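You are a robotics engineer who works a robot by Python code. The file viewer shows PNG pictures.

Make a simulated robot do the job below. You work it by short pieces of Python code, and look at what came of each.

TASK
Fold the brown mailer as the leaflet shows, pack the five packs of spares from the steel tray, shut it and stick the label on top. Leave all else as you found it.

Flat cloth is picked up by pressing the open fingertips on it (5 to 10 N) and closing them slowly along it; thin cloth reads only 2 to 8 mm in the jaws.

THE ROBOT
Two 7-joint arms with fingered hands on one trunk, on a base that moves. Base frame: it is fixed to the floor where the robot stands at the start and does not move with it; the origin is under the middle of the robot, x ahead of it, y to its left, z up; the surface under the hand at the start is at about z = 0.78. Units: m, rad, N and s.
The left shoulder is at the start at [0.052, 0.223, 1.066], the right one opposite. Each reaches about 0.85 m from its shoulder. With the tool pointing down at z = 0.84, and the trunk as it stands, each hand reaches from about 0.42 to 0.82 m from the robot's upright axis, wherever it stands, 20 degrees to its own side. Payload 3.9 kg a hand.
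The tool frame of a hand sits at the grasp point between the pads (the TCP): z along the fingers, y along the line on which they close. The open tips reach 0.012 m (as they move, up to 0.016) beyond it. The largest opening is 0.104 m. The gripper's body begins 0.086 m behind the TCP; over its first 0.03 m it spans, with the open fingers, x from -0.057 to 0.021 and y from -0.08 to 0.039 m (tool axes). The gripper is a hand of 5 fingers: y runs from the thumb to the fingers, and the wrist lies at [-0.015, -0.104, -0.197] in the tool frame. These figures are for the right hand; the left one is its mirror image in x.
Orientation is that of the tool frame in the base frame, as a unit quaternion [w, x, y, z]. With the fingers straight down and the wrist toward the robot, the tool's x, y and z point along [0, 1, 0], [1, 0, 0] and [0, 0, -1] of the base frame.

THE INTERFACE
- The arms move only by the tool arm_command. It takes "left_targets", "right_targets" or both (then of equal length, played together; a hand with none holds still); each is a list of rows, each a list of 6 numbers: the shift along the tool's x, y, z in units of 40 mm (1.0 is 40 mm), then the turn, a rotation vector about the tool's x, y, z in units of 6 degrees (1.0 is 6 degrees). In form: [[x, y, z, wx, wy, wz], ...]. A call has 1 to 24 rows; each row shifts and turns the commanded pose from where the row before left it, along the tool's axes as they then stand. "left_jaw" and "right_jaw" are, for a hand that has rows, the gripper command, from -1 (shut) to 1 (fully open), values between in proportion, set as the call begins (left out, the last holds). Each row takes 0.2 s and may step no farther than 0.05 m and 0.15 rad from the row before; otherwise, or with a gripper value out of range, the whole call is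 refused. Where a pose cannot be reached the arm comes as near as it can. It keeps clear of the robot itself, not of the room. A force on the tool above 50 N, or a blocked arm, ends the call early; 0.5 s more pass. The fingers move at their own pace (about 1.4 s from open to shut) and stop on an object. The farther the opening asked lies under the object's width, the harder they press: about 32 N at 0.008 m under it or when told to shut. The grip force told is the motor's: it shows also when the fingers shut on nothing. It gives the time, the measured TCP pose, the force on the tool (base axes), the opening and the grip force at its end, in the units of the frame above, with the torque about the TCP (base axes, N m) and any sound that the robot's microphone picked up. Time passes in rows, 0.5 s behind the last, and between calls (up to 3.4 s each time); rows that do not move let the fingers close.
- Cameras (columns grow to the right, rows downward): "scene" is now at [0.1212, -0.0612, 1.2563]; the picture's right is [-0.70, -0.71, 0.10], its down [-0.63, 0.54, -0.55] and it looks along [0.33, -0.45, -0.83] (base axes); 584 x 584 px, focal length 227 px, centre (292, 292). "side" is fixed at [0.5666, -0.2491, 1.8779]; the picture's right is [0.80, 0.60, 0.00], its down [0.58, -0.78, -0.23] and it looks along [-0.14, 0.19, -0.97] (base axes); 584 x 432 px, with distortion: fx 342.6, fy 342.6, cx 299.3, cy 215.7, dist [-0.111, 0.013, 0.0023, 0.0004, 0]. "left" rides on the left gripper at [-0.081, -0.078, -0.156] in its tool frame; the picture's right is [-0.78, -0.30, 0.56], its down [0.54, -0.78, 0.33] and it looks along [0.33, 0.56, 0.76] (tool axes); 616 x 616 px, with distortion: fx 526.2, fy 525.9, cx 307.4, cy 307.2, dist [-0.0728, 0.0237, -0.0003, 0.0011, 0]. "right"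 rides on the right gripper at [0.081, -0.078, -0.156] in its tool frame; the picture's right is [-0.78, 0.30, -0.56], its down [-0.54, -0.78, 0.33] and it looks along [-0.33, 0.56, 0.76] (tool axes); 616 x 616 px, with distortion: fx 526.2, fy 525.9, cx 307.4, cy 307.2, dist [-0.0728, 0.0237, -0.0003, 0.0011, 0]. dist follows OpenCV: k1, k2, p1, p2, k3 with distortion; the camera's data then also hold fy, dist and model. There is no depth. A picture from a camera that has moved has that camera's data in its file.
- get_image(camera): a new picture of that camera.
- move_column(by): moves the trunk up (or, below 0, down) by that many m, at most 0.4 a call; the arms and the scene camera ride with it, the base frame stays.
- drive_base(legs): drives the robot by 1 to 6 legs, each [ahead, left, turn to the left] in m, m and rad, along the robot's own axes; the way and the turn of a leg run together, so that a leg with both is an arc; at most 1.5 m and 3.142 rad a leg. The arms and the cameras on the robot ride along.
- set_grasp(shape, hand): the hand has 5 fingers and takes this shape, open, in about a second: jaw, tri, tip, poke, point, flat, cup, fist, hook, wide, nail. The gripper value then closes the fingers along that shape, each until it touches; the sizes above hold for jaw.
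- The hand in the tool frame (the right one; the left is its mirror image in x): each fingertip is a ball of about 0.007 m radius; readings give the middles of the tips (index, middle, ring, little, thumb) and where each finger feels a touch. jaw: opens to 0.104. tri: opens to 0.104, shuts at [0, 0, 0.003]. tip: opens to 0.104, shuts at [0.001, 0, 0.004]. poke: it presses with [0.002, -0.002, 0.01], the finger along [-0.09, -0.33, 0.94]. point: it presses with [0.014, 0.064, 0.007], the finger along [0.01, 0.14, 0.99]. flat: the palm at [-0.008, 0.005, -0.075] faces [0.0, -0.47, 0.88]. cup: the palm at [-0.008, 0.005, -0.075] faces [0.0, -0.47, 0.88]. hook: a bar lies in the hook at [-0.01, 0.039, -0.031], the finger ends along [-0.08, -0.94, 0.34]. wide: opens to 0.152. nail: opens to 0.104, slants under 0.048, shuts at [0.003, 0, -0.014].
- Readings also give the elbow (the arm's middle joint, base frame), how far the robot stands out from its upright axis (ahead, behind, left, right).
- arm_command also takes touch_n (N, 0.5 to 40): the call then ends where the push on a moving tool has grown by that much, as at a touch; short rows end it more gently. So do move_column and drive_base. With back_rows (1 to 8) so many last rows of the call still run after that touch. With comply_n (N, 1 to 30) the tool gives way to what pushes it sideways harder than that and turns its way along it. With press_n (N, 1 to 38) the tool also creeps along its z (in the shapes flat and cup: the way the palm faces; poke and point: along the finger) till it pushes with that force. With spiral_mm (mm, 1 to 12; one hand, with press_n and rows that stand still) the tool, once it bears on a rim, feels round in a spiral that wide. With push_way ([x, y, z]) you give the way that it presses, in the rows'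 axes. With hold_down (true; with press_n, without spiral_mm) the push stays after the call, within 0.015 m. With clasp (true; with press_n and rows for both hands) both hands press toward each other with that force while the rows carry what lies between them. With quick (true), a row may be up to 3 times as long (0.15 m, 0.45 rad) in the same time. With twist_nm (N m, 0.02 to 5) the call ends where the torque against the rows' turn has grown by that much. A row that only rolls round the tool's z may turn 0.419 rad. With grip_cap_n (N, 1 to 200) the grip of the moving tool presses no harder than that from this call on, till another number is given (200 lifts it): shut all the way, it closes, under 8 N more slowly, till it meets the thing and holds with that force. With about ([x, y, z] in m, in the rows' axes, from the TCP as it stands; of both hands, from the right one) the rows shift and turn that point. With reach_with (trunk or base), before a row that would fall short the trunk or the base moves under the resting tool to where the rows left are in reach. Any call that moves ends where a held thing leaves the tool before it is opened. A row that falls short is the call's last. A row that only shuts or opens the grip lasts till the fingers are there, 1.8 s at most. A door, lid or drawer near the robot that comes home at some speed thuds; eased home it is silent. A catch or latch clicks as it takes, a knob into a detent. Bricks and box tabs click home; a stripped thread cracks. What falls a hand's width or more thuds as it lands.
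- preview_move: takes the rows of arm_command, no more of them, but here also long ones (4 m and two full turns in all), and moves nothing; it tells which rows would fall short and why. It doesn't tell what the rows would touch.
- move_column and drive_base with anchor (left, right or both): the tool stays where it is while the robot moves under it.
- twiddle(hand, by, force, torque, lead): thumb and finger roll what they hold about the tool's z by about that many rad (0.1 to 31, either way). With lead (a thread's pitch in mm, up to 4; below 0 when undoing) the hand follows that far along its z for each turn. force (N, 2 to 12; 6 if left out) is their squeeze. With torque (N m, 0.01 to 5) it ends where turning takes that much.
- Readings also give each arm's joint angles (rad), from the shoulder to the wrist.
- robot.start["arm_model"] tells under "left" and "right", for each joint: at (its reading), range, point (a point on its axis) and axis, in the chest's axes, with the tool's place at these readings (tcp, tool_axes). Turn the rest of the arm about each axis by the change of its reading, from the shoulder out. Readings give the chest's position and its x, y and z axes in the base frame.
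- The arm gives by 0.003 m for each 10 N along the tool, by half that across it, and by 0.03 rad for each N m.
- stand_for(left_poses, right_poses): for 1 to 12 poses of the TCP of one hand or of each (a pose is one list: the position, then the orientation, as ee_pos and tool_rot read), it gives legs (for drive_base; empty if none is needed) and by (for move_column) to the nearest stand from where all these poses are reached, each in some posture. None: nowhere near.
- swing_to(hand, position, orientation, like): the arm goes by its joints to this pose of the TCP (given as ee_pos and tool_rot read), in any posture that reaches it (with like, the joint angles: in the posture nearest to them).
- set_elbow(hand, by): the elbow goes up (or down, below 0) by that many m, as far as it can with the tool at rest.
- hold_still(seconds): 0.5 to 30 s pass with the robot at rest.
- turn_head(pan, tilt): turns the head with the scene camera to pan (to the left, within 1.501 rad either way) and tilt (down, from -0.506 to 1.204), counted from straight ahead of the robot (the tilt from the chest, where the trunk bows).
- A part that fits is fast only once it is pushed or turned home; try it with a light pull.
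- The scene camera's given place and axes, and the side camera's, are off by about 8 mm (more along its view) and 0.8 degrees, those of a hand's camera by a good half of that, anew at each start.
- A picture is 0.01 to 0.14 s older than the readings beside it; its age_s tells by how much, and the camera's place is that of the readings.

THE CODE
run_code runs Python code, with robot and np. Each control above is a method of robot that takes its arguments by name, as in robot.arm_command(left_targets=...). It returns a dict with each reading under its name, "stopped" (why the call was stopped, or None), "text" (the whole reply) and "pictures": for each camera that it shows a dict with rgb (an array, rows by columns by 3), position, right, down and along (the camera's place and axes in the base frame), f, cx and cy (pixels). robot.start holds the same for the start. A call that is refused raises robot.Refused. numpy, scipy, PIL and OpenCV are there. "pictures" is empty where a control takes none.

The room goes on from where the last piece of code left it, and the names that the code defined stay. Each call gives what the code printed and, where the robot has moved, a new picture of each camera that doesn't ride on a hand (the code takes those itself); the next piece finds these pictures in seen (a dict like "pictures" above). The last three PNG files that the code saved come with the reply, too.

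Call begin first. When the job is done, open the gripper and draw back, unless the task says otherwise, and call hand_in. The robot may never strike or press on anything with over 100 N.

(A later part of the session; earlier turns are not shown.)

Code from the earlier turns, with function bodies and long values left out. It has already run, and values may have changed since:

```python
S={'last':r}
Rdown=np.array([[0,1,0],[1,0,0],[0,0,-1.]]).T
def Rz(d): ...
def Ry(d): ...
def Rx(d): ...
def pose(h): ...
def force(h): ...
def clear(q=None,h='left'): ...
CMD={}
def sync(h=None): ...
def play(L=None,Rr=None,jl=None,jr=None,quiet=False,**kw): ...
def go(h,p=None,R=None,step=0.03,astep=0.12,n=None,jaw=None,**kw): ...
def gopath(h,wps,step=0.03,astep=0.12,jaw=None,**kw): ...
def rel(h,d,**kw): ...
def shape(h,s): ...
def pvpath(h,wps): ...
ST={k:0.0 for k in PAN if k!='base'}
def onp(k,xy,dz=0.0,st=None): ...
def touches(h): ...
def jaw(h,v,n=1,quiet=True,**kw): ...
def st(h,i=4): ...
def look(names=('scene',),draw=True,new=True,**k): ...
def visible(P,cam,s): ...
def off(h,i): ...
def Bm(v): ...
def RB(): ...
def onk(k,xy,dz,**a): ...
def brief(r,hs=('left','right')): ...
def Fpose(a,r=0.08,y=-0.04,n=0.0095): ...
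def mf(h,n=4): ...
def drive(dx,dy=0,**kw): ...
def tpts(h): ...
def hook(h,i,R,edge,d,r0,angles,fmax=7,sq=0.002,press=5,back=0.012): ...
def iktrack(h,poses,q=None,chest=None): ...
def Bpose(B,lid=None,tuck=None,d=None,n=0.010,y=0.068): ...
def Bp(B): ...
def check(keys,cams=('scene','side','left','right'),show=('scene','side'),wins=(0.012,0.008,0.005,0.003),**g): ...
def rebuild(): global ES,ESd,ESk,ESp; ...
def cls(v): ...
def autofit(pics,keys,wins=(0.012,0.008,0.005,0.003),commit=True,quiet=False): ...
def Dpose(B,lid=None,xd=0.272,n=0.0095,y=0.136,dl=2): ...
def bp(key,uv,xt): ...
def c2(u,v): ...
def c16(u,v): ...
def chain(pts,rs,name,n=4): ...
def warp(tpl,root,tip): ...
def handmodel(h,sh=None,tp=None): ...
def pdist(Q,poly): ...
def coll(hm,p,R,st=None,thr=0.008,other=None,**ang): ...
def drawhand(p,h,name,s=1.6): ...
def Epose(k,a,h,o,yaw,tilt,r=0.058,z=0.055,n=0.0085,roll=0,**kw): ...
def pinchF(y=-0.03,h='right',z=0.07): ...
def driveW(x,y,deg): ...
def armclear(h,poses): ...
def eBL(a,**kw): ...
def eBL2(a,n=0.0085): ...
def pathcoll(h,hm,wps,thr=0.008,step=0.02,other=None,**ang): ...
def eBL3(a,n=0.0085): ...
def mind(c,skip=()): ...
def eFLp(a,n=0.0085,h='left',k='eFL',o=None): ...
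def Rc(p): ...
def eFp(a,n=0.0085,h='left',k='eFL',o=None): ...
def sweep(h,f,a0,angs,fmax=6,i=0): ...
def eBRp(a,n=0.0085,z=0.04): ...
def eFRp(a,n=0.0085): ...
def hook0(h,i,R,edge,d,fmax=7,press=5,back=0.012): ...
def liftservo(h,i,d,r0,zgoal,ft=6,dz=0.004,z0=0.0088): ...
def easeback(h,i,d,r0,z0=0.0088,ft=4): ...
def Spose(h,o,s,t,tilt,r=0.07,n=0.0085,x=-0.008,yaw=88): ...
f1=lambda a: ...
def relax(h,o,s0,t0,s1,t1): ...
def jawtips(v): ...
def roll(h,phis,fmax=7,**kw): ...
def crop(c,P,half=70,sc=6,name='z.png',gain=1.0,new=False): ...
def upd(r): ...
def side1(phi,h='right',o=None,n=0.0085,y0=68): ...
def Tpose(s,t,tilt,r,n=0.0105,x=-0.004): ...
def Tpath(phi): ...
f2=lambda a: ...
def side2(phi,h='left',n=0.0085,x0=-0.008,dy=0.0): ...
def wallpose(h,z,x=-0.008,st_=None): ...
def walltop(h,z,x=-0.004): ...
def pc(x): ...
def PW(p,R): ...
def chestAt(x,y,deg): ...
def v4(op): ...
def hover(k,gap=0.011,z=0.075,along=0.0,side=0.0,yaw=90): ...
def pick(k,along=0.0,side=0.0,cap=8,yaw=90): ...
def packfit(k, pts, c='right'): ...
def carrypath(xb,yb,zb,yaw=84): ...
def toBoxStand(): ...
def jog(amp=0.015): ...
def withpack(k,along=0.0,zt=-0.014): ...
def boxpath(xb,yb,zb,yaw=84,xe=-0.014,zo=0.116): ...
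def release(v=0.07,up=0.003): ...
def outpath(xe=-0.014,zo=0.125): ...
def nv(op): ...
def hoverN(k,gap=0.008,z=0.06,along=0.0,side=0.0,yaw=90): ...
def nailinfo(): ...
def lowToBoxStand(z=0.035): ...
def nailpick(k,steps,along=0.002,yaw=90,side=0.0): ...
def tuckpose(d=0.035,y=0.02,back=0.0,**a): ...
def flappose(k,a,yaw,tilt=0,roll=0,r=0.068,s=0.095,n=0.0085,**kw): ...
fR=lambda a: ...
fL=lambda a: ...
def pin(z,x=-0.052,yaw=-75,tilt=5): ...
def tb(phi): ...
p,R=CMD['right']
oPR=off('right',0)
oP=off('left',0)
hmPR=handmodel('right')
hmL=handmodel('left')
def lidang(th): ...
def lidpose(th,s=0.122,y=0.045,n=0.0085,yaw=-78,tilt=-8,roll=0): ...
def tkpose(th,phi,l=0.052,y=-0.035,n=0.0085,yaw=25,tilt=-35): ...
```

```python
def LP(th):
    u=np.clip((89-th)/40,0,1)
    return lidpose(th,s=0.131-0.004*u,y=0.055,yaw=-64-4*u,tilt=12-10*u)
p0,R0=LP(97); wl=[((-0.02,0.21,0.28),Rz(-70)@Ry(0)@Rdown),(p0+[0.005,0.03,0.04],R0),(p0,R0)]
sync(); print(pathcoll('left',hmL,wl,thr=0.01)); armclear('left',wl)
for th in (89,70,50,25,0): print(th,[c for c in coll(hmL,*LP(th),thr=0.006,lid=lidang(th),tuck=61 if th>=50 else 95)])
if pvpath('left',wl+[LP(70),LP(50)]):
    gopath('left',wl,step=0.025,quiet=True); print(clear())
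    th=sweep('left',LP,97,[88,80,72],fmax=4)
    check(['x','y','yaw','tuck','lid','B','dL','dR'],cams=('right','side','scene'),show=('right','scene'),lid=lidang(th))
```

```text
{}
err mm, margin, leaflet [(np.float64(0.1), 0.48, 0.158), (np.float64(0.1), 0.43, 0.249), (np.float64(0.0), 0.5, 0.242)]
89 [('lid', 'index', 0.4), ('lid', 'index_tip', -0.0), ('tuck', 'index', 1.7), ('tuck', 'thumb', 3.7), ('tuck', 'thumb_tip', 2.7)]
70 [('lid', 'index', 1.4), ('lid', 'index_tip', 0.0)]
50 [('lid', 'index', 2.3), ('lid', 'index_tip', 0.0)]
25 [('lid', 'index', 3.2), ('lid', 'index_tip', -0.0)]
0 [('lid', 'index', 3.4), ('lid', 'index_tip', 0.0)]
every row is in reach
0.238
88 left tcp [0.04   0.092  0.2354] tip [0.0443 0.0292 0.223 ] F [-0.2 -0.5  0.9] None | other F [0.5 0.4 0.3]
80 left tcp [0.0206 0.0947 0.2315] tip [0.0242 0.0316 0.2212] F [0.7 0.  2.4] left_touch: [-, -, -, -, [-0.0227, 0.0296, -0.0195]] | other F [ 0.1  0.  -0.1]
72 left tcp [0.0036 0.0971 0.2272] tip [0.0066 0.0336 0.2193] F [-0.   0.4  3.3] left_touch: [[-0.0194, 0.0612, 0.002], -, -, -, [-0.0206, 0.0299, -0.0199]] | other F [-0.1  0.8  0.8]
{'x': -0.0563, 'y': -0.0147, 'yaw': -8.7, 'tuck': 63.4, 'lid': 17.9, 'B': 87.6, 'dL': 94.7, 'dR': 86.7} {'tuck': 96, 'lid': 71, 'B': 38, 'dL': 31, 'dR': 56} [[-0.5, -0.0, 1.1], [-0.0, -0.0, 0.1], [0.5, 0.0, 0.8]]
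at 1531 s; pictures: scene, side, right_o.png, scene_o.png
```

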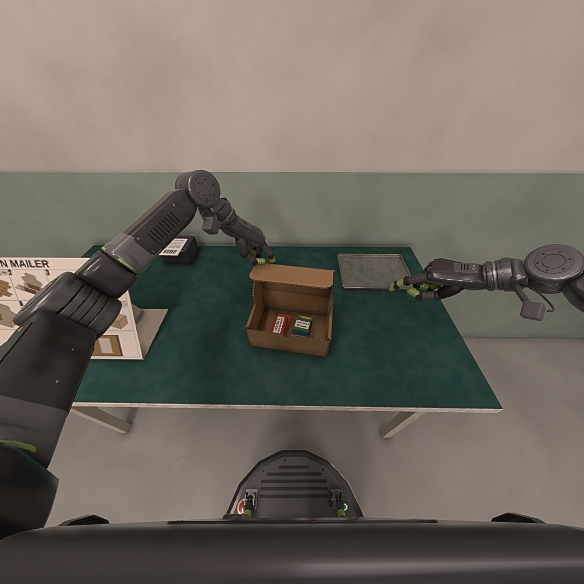

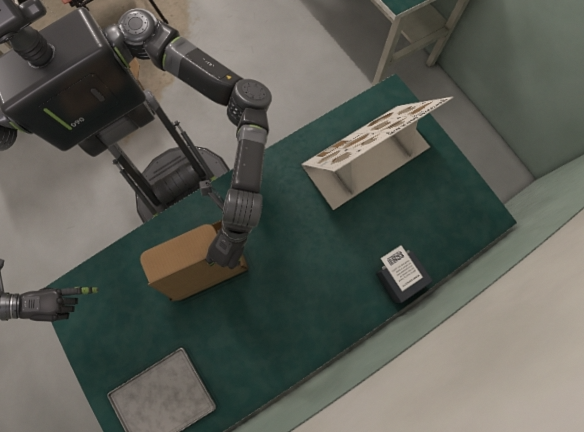

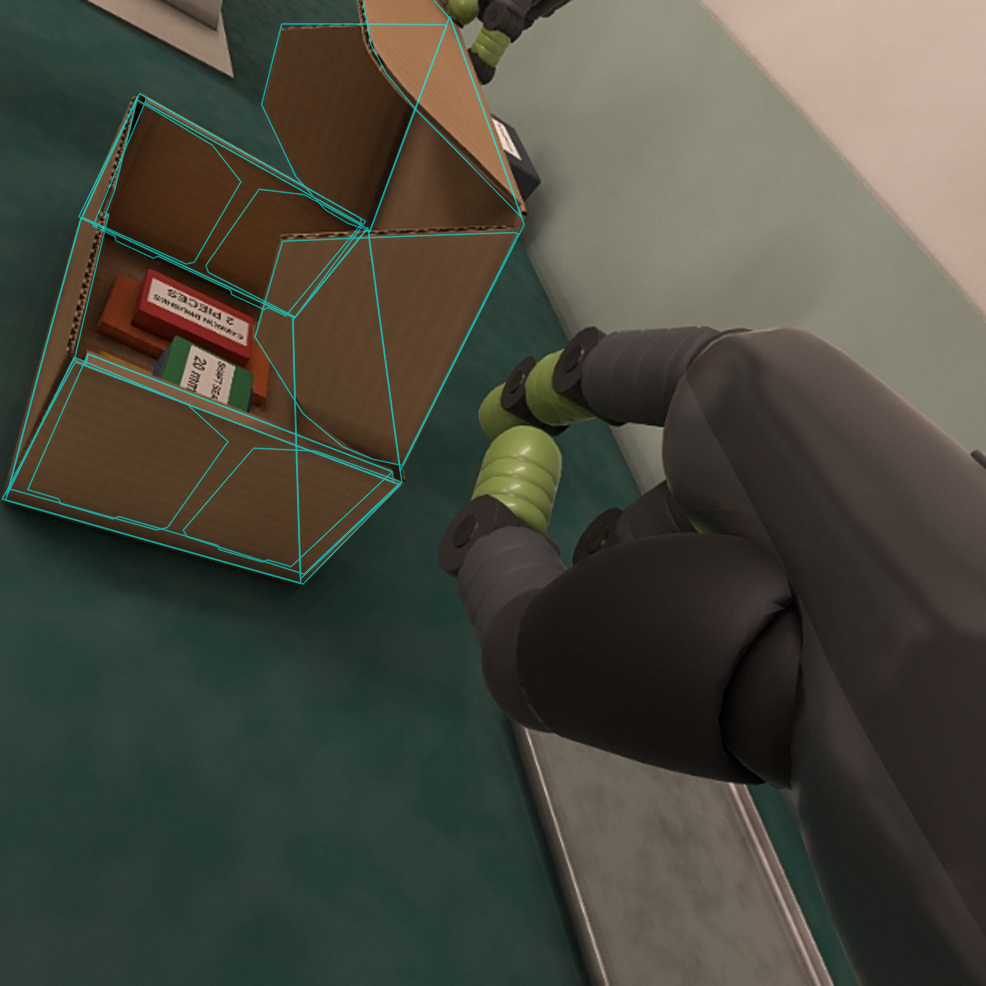

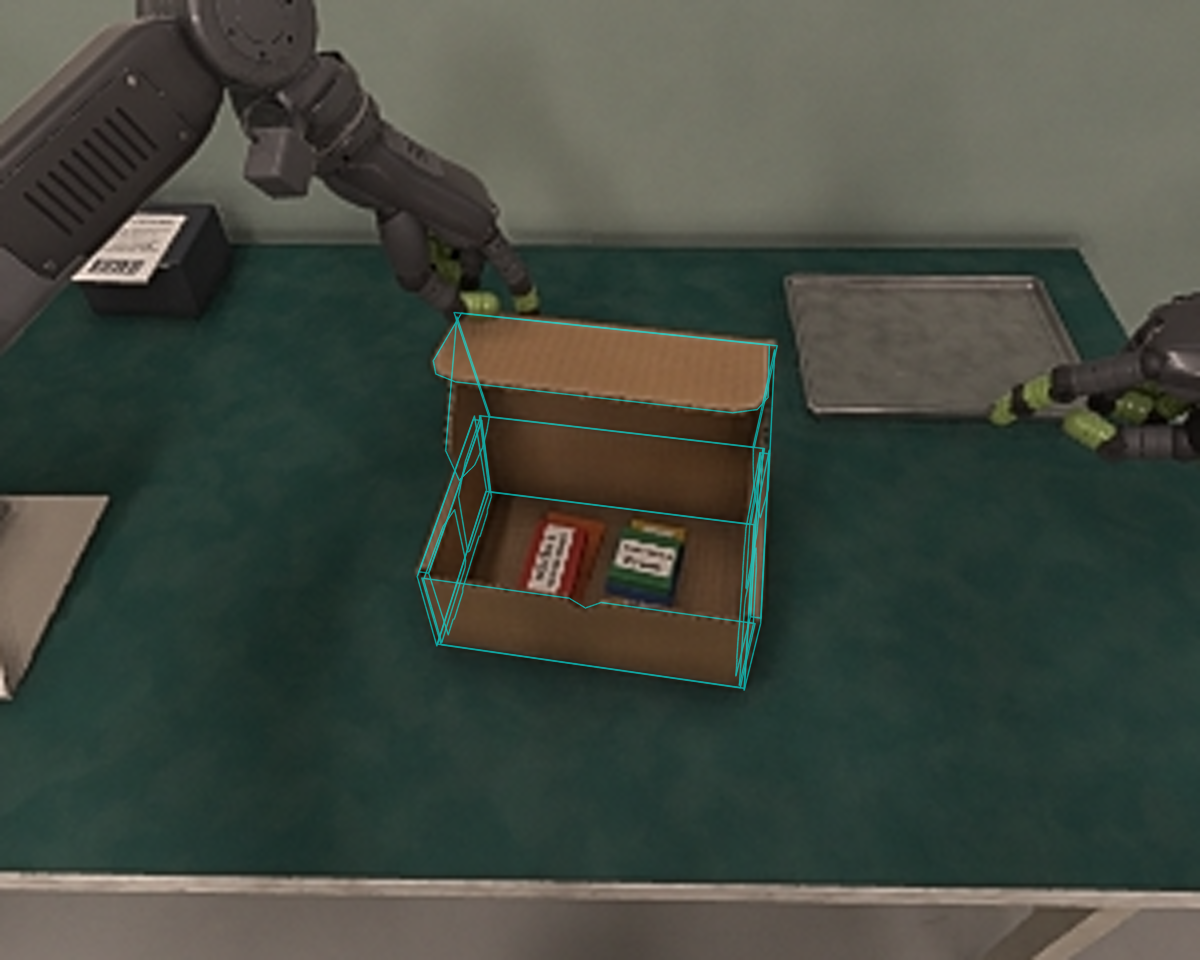

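```python
def LP(th):
    u=np.clip((89-th)/40,0,1)
    return lidpose(th,s=0.133-0.005*u,y=0.055,yaw=-64-4*u,tilt=12-8*u)
th=sweep('left',LP,74,[68,63,58],fmax=4.5)
check(['x','y','yaw','tuck','lid','B','dL','dR'],cams=('right','side','scene'),show=('scene',),lid=lidang(th),dR=90)
crop('right',Bm((0.04,-0.11,0.11)),half=90,sc=5,name='z.png',gain=1.6)
crop('right',Bm((0.04,0.11,0.11)),half=70,sc=6,name='z2.png',gain=2.0)
```

```text
68 left tcp [-0.0118  0.1002  0.2259] tip [-0.0096  0.0366  0.2178] F [ 1.9 -0.4 -0.2] left_touch: [[-0.0182, 0.0612, 0.0016], -, -, -, -] | other F [ 0.3 -0.9 -0.8]
63 left tcp [-0.0197  0.1035  0.2189] tip [-0.0177  0.0398  0.212 ] F [ 1.6 -0.3  0.5] left_touch: [[-0.0186, 0.0608, 0.0026], -, -, -, -] | other F [ 0.  -0.4 -0.5]
58 left tcp [-0.0289  0.1052  0.2129] tip [-0.0277  0.0414  0.2071] F [ 1.5 -1.6 -0.2] left_touch: [[-0.0176, 0.0612, 0.003], -, -, -, -] | other F [ 0.  -0.9  0.4]
{'x': -0.0559, 'y': -0.0146, 'yaw': -8.7, 'tuck': 63.3, 'lid': 29.4, 'B': 91.1, 'dL': 95.3, 'dR': 89.0} {'tuck': 93, 'lid': 72, 'B': 35, 'dL': 25, 'dR': 49} [[-0.6, 0.0, 0.9], [-0.4, -0.3, 0.2], [0.9, 0.2, 1.0]]
at 1534 s; pictures: scene, side, scene_o.png, z.png, z2.png
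```

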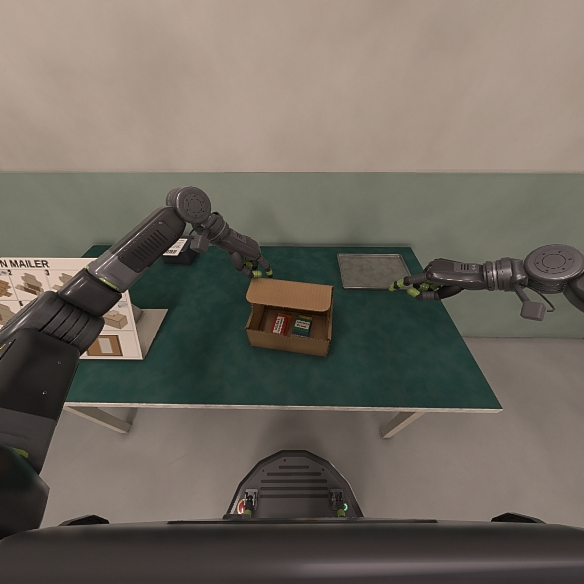

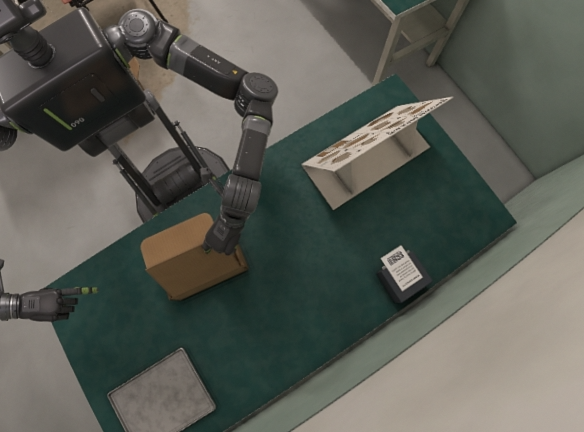

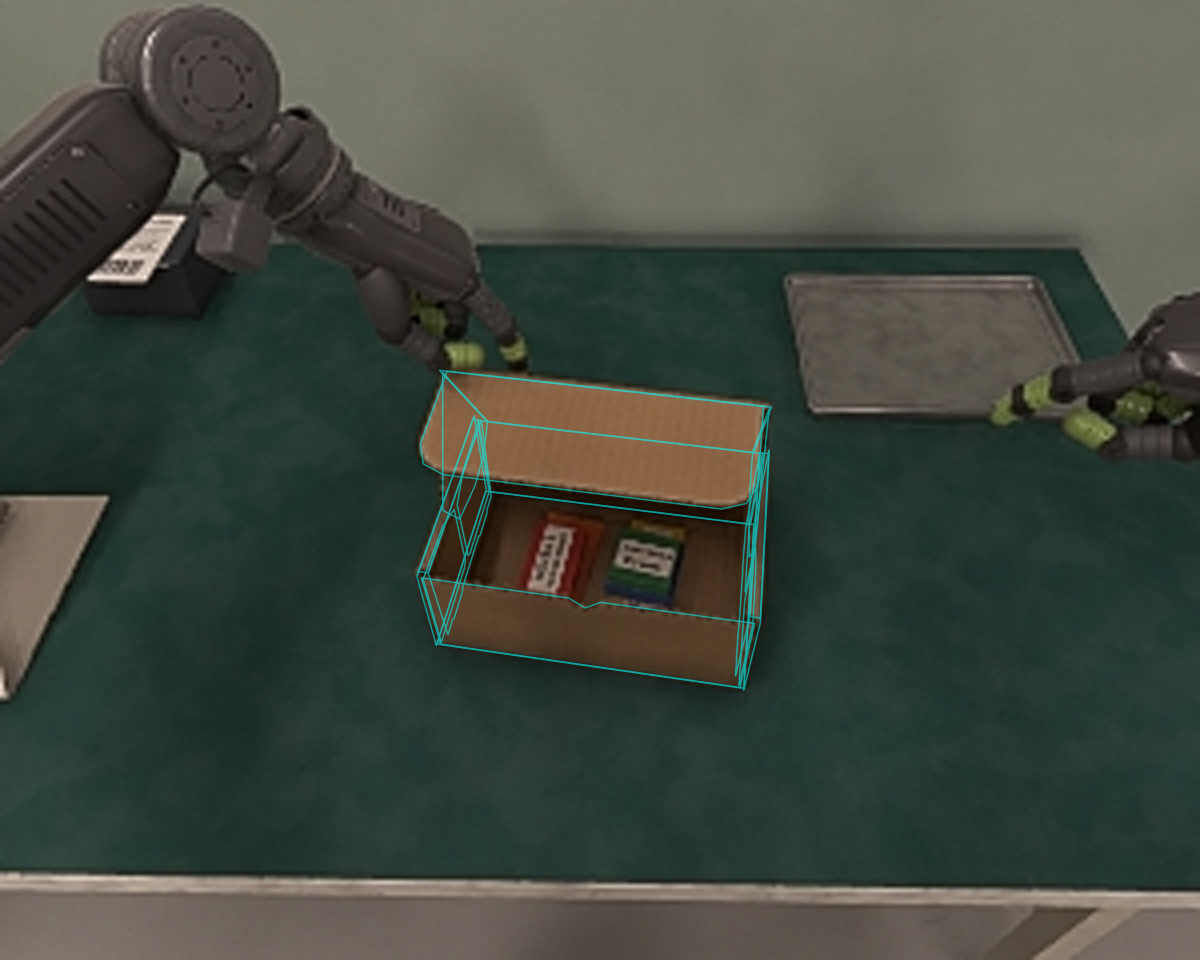

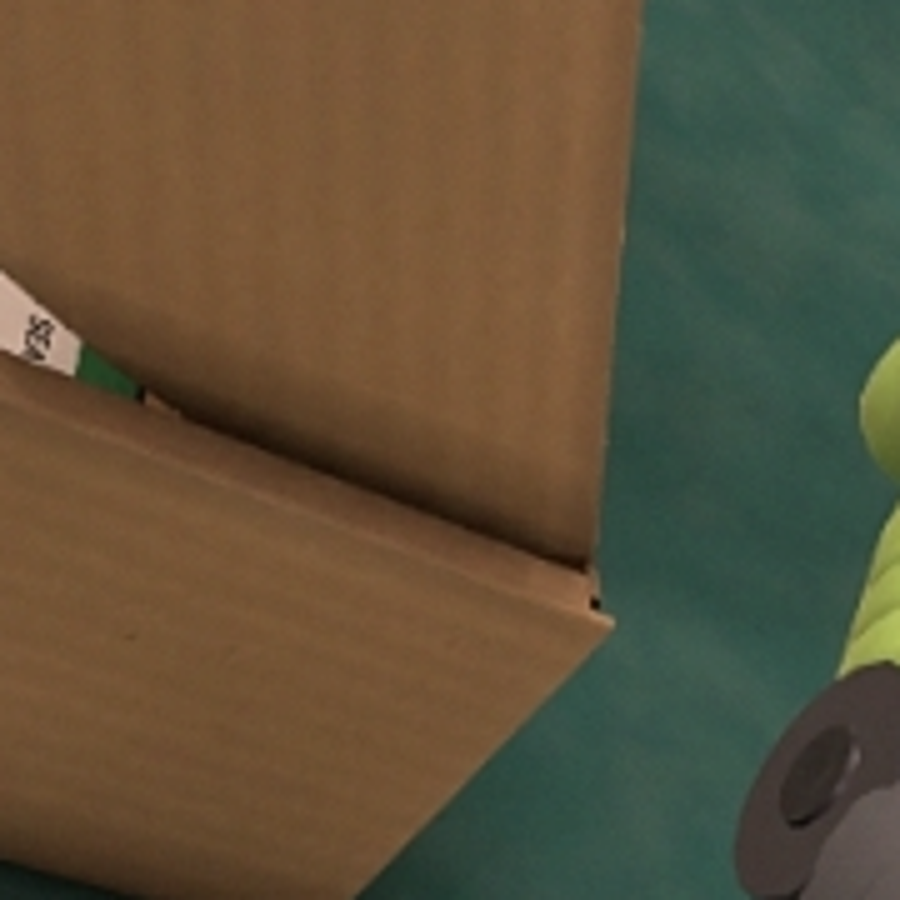

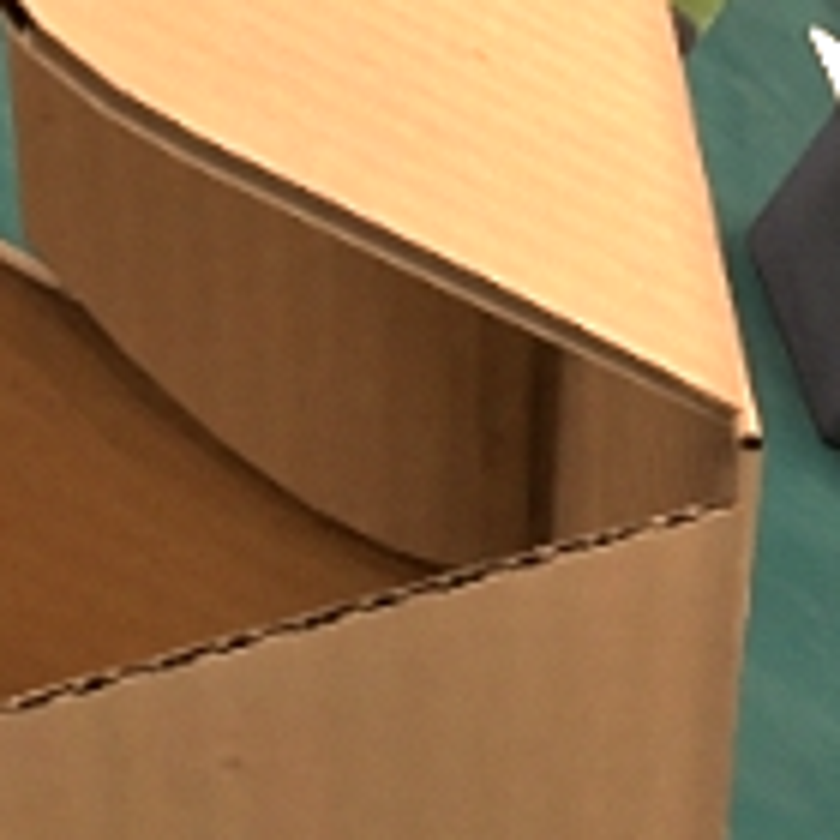

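```python
ST.update(B=90.5)
def LP(th):
    u=np.clip((58-th)/12,0,1)
    return lidpose(th,s=0.129-0.008*u,y=0.055,yaw=-67,tilt=5.8-2*u)
th=sweep('left',LP,58,[52,47],fmax=4.5)
check(['x','y','yaw','tuck','lid','B'],cams=('right','side','scene'),show=(),lid=lidang(th))
print('theta',180-ST['B']-ST['lid'])
TP=lambda th,phi,l=0.054: tkpose(th,phi,l=l,y=-0.03,yaw=48,tilt=-24)
p0,R0=TP(47,45); wr=[(p0+[-0.01,-0.1,0.05],R0),(p0+[0,0,0.02],R0),(p0,R0)]
sync('right'); print(pathcoll('right',hmPR,wr,thr=0.01,other=(hmL,*pose('left'))))
for t_,f_ in ((47,63),(47,104),(27,104)): print([c for c in coll(hmPR,*TP(t_,f_),thr=0.008,other=(hmL,*LP(t_)),lid=lidang(t_),tuck=f_)], Rz(-ST['yaw'])@(onk('tuck',(0.398,0),0,lid=lidang(t_),tuck=f_)-Bm((0,0,0))))
pvpath('right',wr+[TP(47,104),TP(27,104)])
```

```text
52 left tcp [-0.0441  0.1064  0.2026] tip [-0.0417  0.0436  0.1974] F [0.6 0.  1.6] left_touch: [[-0.0181, 0.0621, 0.0041], -, -, -, -] | other F [0.2 0.4 0.3]
47 left tcp [-0.0496  0.1082  0.1925] tip [-0.0475  0.0461  0.1877] F [ 1.6 -0.5  1.2] left_touch: [[-0.0183, 0.0614, 0.0047], -, -, -, -] | other F [ 0.6 -0.8 -0.4]
{'x': -0.0566, 'y': -0.0141, 'yaw': -8.8, 'tuck': 62.3, 'lid': 44.5, 'B': 89.9} {'tuck': 90, 'lid': 139, 'B': 70} [[-0.3, 0.3, 1.1], [-0.8, -0.3, 0.3], [1.1, -0.1, 0.8]]
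theta 45.60644326076089
{}
[('tuck', 'index', 3.1), ('tuck', 'index_tip', 0.0)] [-0.1015  0.      0.1802]
[('tuck', 'index', 2.4), ('tuck', 'index_tip', 0.0)] [-0.0677  0.      0.1346]
[('F', 'index_tip', 7.0), ('dR', 'little', 6.8), ('tuck', 'index', 1.5), ('tuck', 'index_tip', 0.0), ('tuck', 'little', 3.8), ('tuck', 'ring', 7.4)] [-0.0726 -0.      0.0828]
every row is in reach
at 1536 s; pictures: scene, side
```

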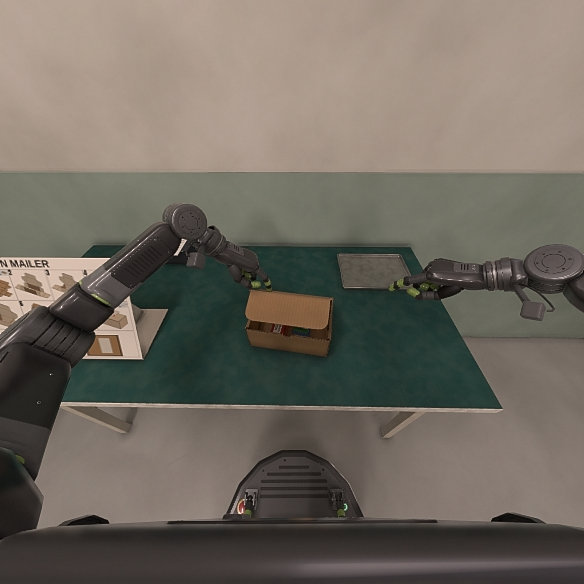

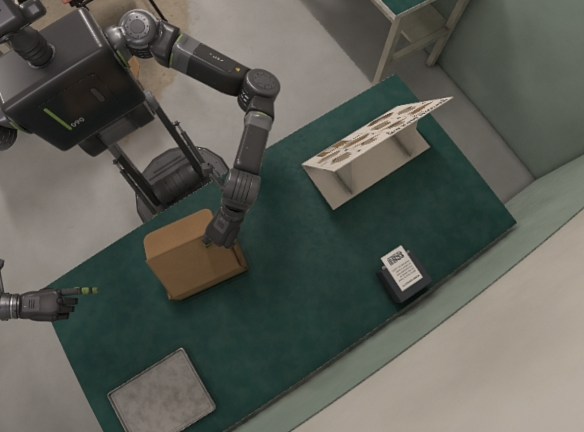

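```python
TP=lambda th,phi,l=0.054: tkpose(th,phi,l=l,y=-0.03,yaw=42,tilt=-26)
TH=45.6
p0,R0=TP(TH,48); wr=[(p0+[-0.01,-0.1,0.05],R0),(p0+[0,0,0.02],R0),(p0,R0)]
sync('right'); gopath('right',wr,step=0.025,quiet=True); print(S['bad'])
ST1=dict(ST)
f=lambda a: TP(TH,a)
a=sweep('right',f,48,[62,74,85,95],fmax=6); st('left',0)
check(['x','y','yaw','tuck','lid','B'],cams=('right','left','side','scene'),show=('right','left'),tuck=a-3)
print('theta',180-ST['B']-ST['lid'])
```

```text
t=1539.0 | right p=[-0.1814 -0.1814  0.2244] F=[-0.3  0.8 -0.6] op=0.0000 g=0.0 el=[-0.46 -0.57  0.38]
  >> right hand out of reach, approached as far as the arm can: row 7 (row 7: joint 4 at its end (1 is at the shoulder); short by 0.012 m and 0.035 rad)
True
62 right tcp [-0.18   -0.0747  0.166 ] tip [-0.1409 -0.032   0.1938] F [0.2 0.1 0.5] right_touch: [[0.0126, 0.0611, 0.0053], -, -, -, -] | other F [ 0.2 -0.3  0.8]
74 right tcp [-0.1774 -0.075   0.1547] tip [-0.1382 -0.0329  0.1831] F [-0.8 -1.1  0.3] right_touch: [[0.0126, 0.063, 0.0063], -, -, -, -] | other F [-0.1  0.2  0. ]
85 right tcp [-0.1726 -0.0742  0.146 ] tip [-0.1335 -0.0321  0.1728] F [-0.5 -1.3  0.6] right_touch: [[0.0115, 0.0677, 0.005], -, -, -, -] | other F [ 0.7  1.  -0.3]
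95 right tcp [-0.1665 -0.0753  0.137 ] tip [-0.1276 -0.0331  0.1647] F [-2.  -1.3  2.3] right_touch: [[0.0099, 0.0692, 0.0051], -, -, -, -] | other F [ 0.  -0.4 -0.3]
left tcp [-0.0507  0.108   0.1912] tip [-0.0484  0.0445  0.1875] F [ 0.  -0.4 -0.3] None | other F [-2.  -1.3  2.3]
{'x': -0.0555, 'y': -0.0147, 'yaw': -8.4, 'tuck': 95.6, 'lid': 45.3, 'B': 90.2} {'tuck': 95, 'lid': 104, 'B': 67} [[-0.7, 0.4, 0.6], [1.3, -0.6, 0.8], [-1.1, 0.0, 0.2], [0.4, 0.1, 0.5]]
theta 44.469203848628055
at 1544 s; pictures: scene, side, right_o.png, left_o.png
```

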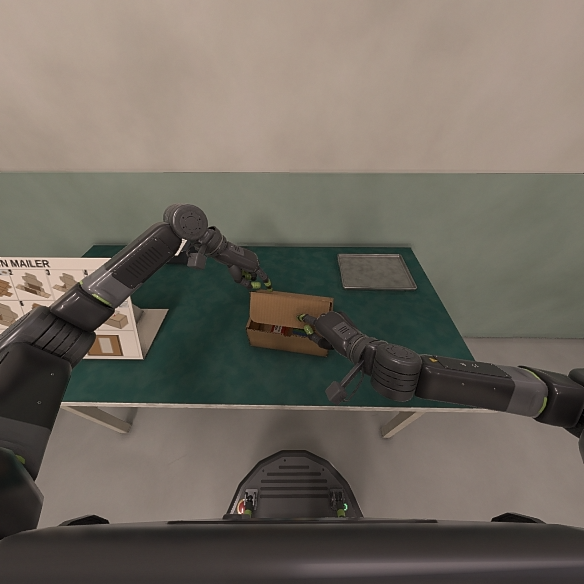

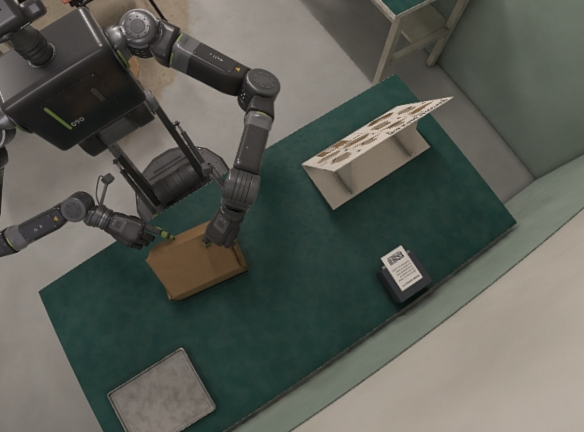

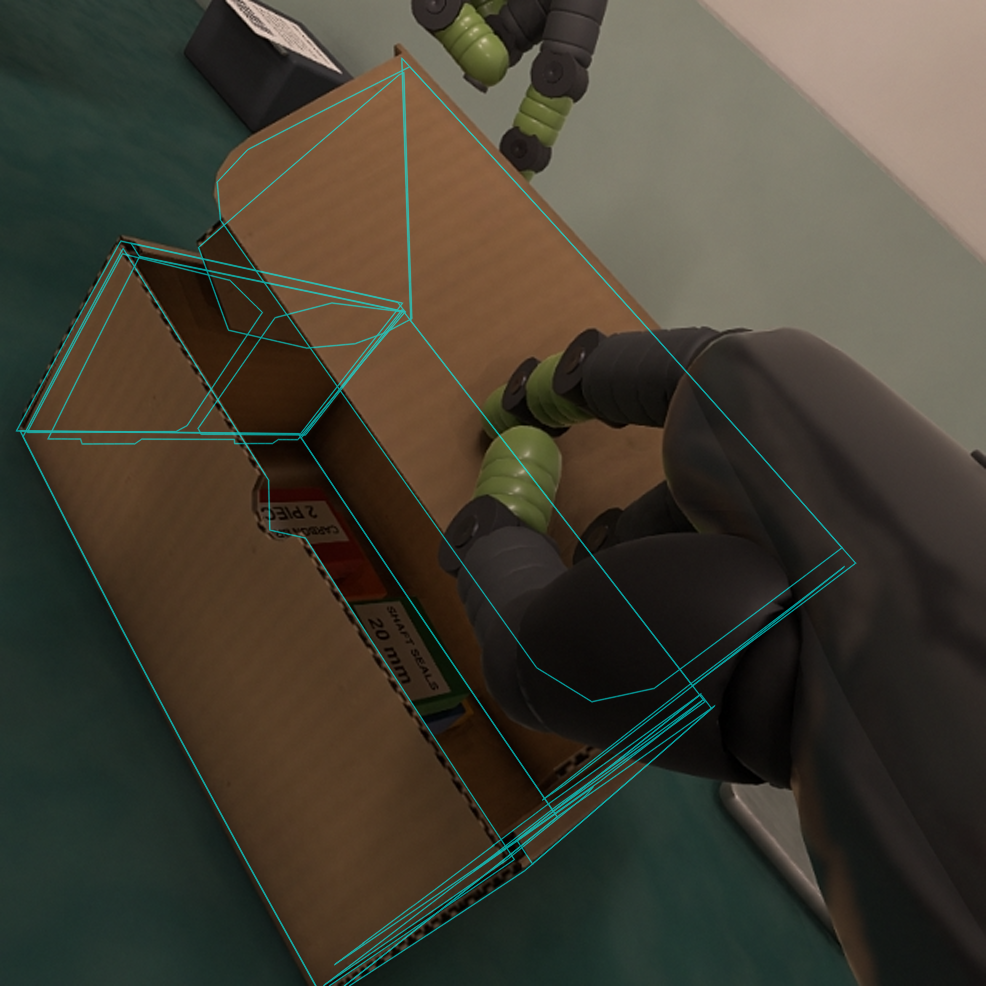

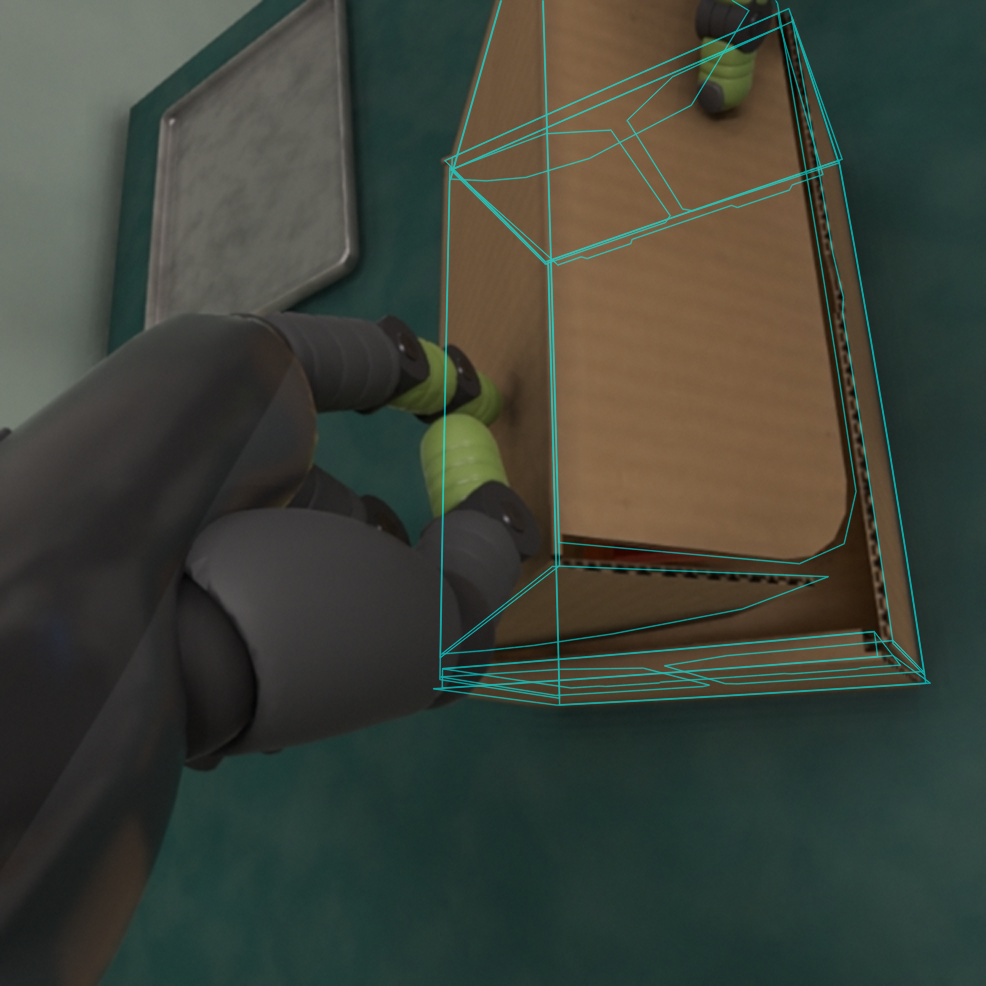

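```python
ST.update(x=ST1['x'],y=ST1['y'],yaw=ST1['yaw'],B=89.9)
def both(seq,n=3):
    global cur
    for th,phi in seq:
        T=np.linspace(cur,(th,phi),n+1)[1:]
        play(L=[LP(t+1.2) for t,_ in T],Rr=[TP(t,f_) for t,f_ in T],quiet=True); cur=(th,phi)
        print(cur,'FL',force('left').round(1),'FR',force('right').round(1),touches('left'),touches('right'))
        if S['bad'] or max(np.linalg.norm(force(h)) for h in ('left','right'))>7: print('STOP'); return False
    return True
cur=(45.6,95)
both([(42,99),(38,102),(35,103)])
keep=dict(ST)
check(['x','y','yaw','tuck','lid','B','F'],cams=('right','left','side'),show=('right','left'),tuck=cur[1],lid=lidang(cur[0]))
print('theta',180-ST['B']-ST['lid']); print('tip',Rz(-ST['yaw'])@(onp('tuck',(0.398,0),0)-Bm((0,0,0))),'wall',Rz(-ST['yaw'])@(onp('F',(-0.171,0.05),0)-Bm((0,0,0))))
```

```text
(42, 99) FL [-0.6  0.2 -1. ] FR [-3.   0.4  1.2] None right_touch: [[0.0112, 0.0697, 0.0044], -, -, -, -]
(38, 102) FL [0.6 0.1 0.6] FR [-2.4  0.5  1.6] None right_touch: [[0.0102, 0.0685, 0.0045], -, -, -, -]
(35, 103) FL [-0.3 -0.   0.8] FR [-2.9  0.8  2.4] None right_touch: [[0.0111, 0.0677, 0.0054], -, -, -, -]
{'x': -0.0561, 'y': -0.0157, 'yaw': -8.9, 'tuck': 103.5, 'lid': 57.1, 'B': 90.4, 'F': 88.4} {'tuck': 54, 'lid': 69, 'B': 53, 'F': 90} [[-0.6, 0.5, -0.4], [0.9, -0.5, 1.2], [-0.2, 0.1, -0.1]]
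theta 32.47097774453738
tip [-0.0745  0.      0.0973] wall [-0.0791  0.05    0.096 ]
at 1548 s; pictures: scene, side, right_o.png, left_o.png
```

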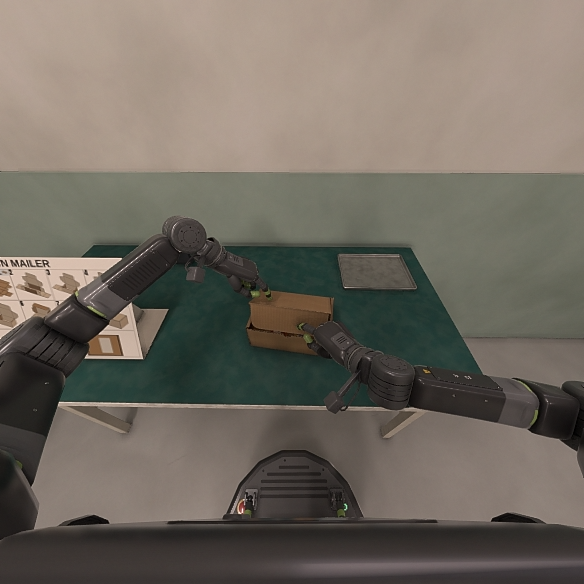

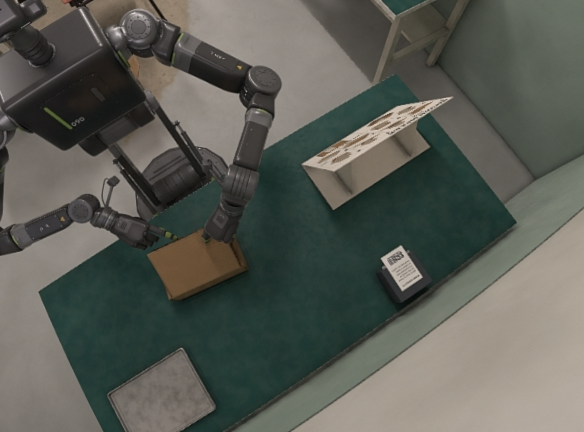

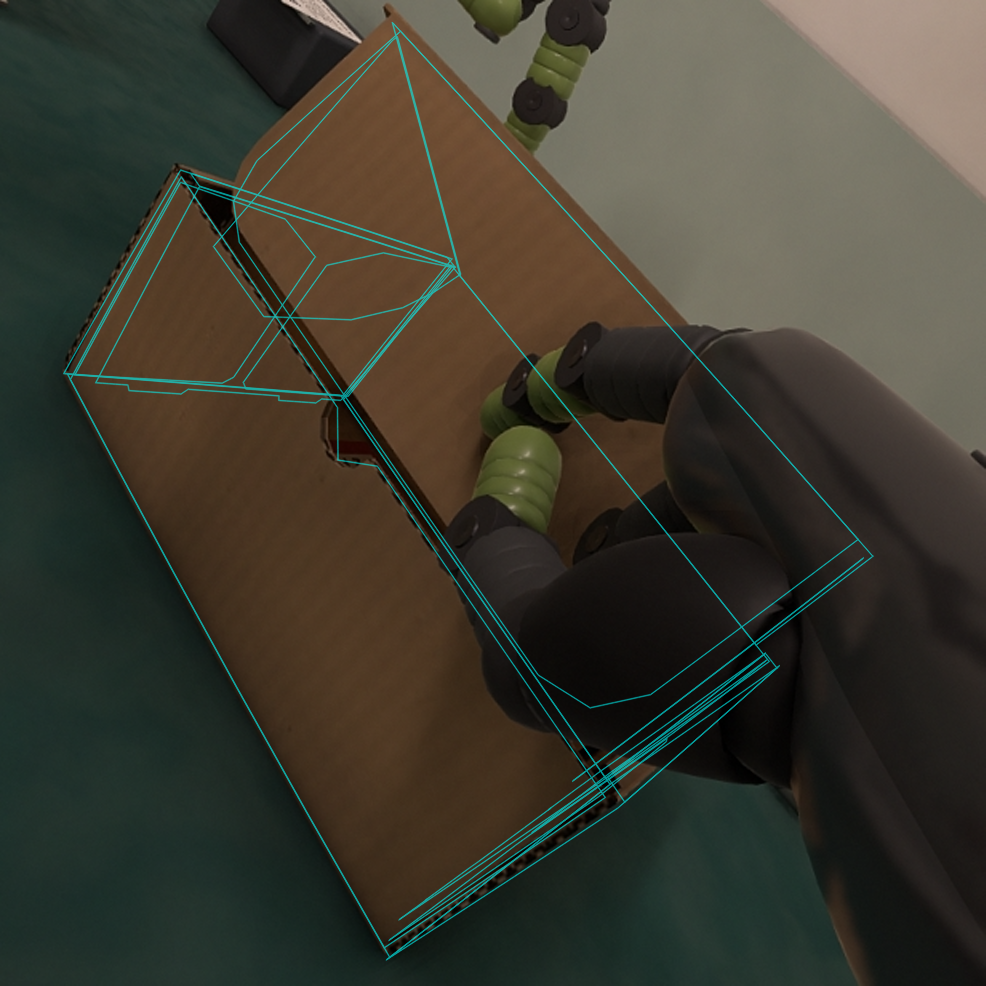

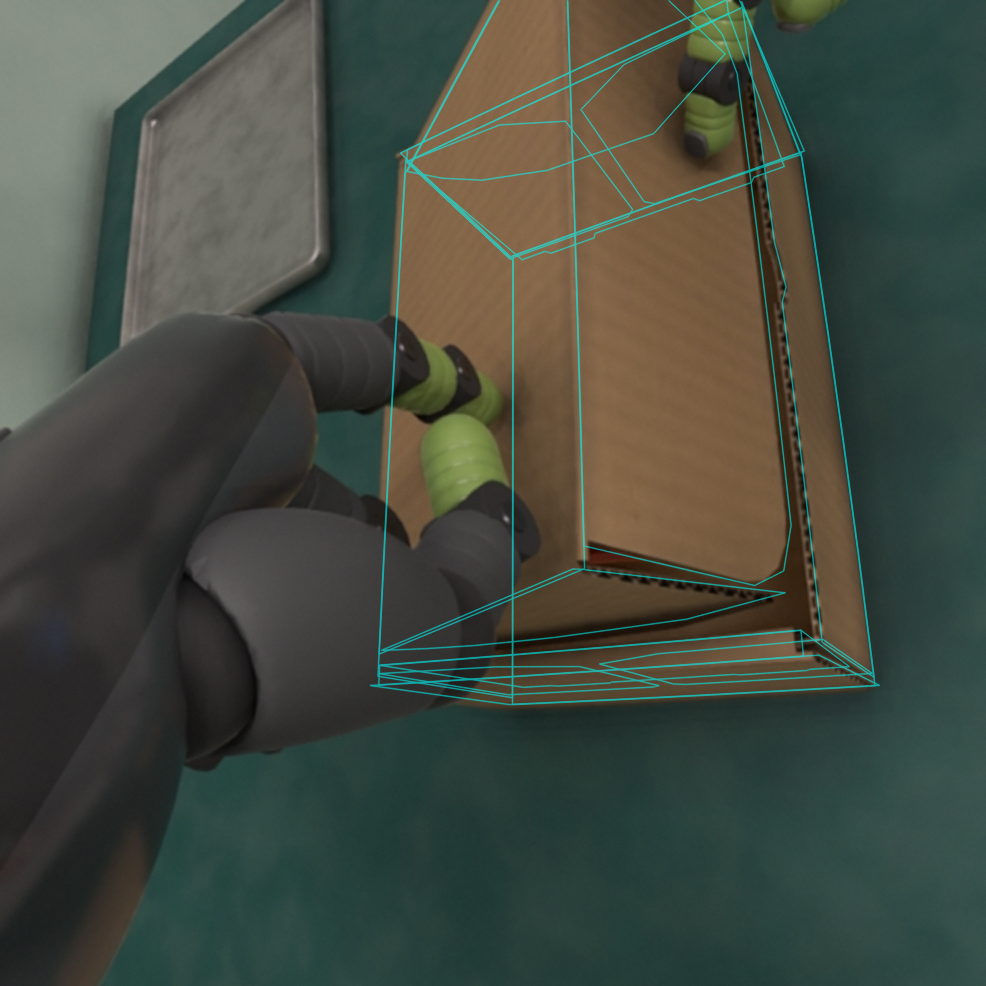

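```python
ST.update(keep)
both([(32,103),(29.5,102.5),(27.5,102)])
play(L=[LP(26.5),LP(25)],quiet=True); st('left',0); st('right',0)
look(('left','right'),draw=False)
```

```text
(32, 103) FL [0.6 0.5 1.1] FR [-1.7  0.1  1.2] None right_touch: [[0.0105, 0.0694, 0.0052], -, -, -, -]
(29.5, 102.5) FL [-0.6 -0.   1.1] FR [-2.4 -0.5  1.8] left_touch: [[-0.0165, 0.0615, 0.0059], -, -, -, -] right_touch: [[0.0099, 0.0679, 0.0052], -, -, -, -]
(27.5, 102) FL [ 0.5 -0.2  0.3] FR [-1.3 -0.5  2.1] left_touch: [[-0.0163, 0.0611, 0.005], -, -, -, -] right_touch: [[0.0099, 0.0695, 0.0047], -, -, -, -]
left tcp [-0.0765  0.1114  0.1561] tip [-0.0736  0.047   0.1516] F [ 1.3 -0.1  1.2] left_touch: [[-0.0165, 0.065, 0.0052], -, -, -, -] | other F [-2.7  1.  -0.8]
right tcp [-0.1757 -0.0748  0.0863] tip [-0.1374 -0.0339  0.1127] F [-2.7  1.  -0.8] right_touch: [[0.01, 0.068, 0.0064], -, -, -, -] | other F [ 1.3 -0.1  1.2]
at 1553 s; pictures: scene, side, left_o.png, right_o.png
```

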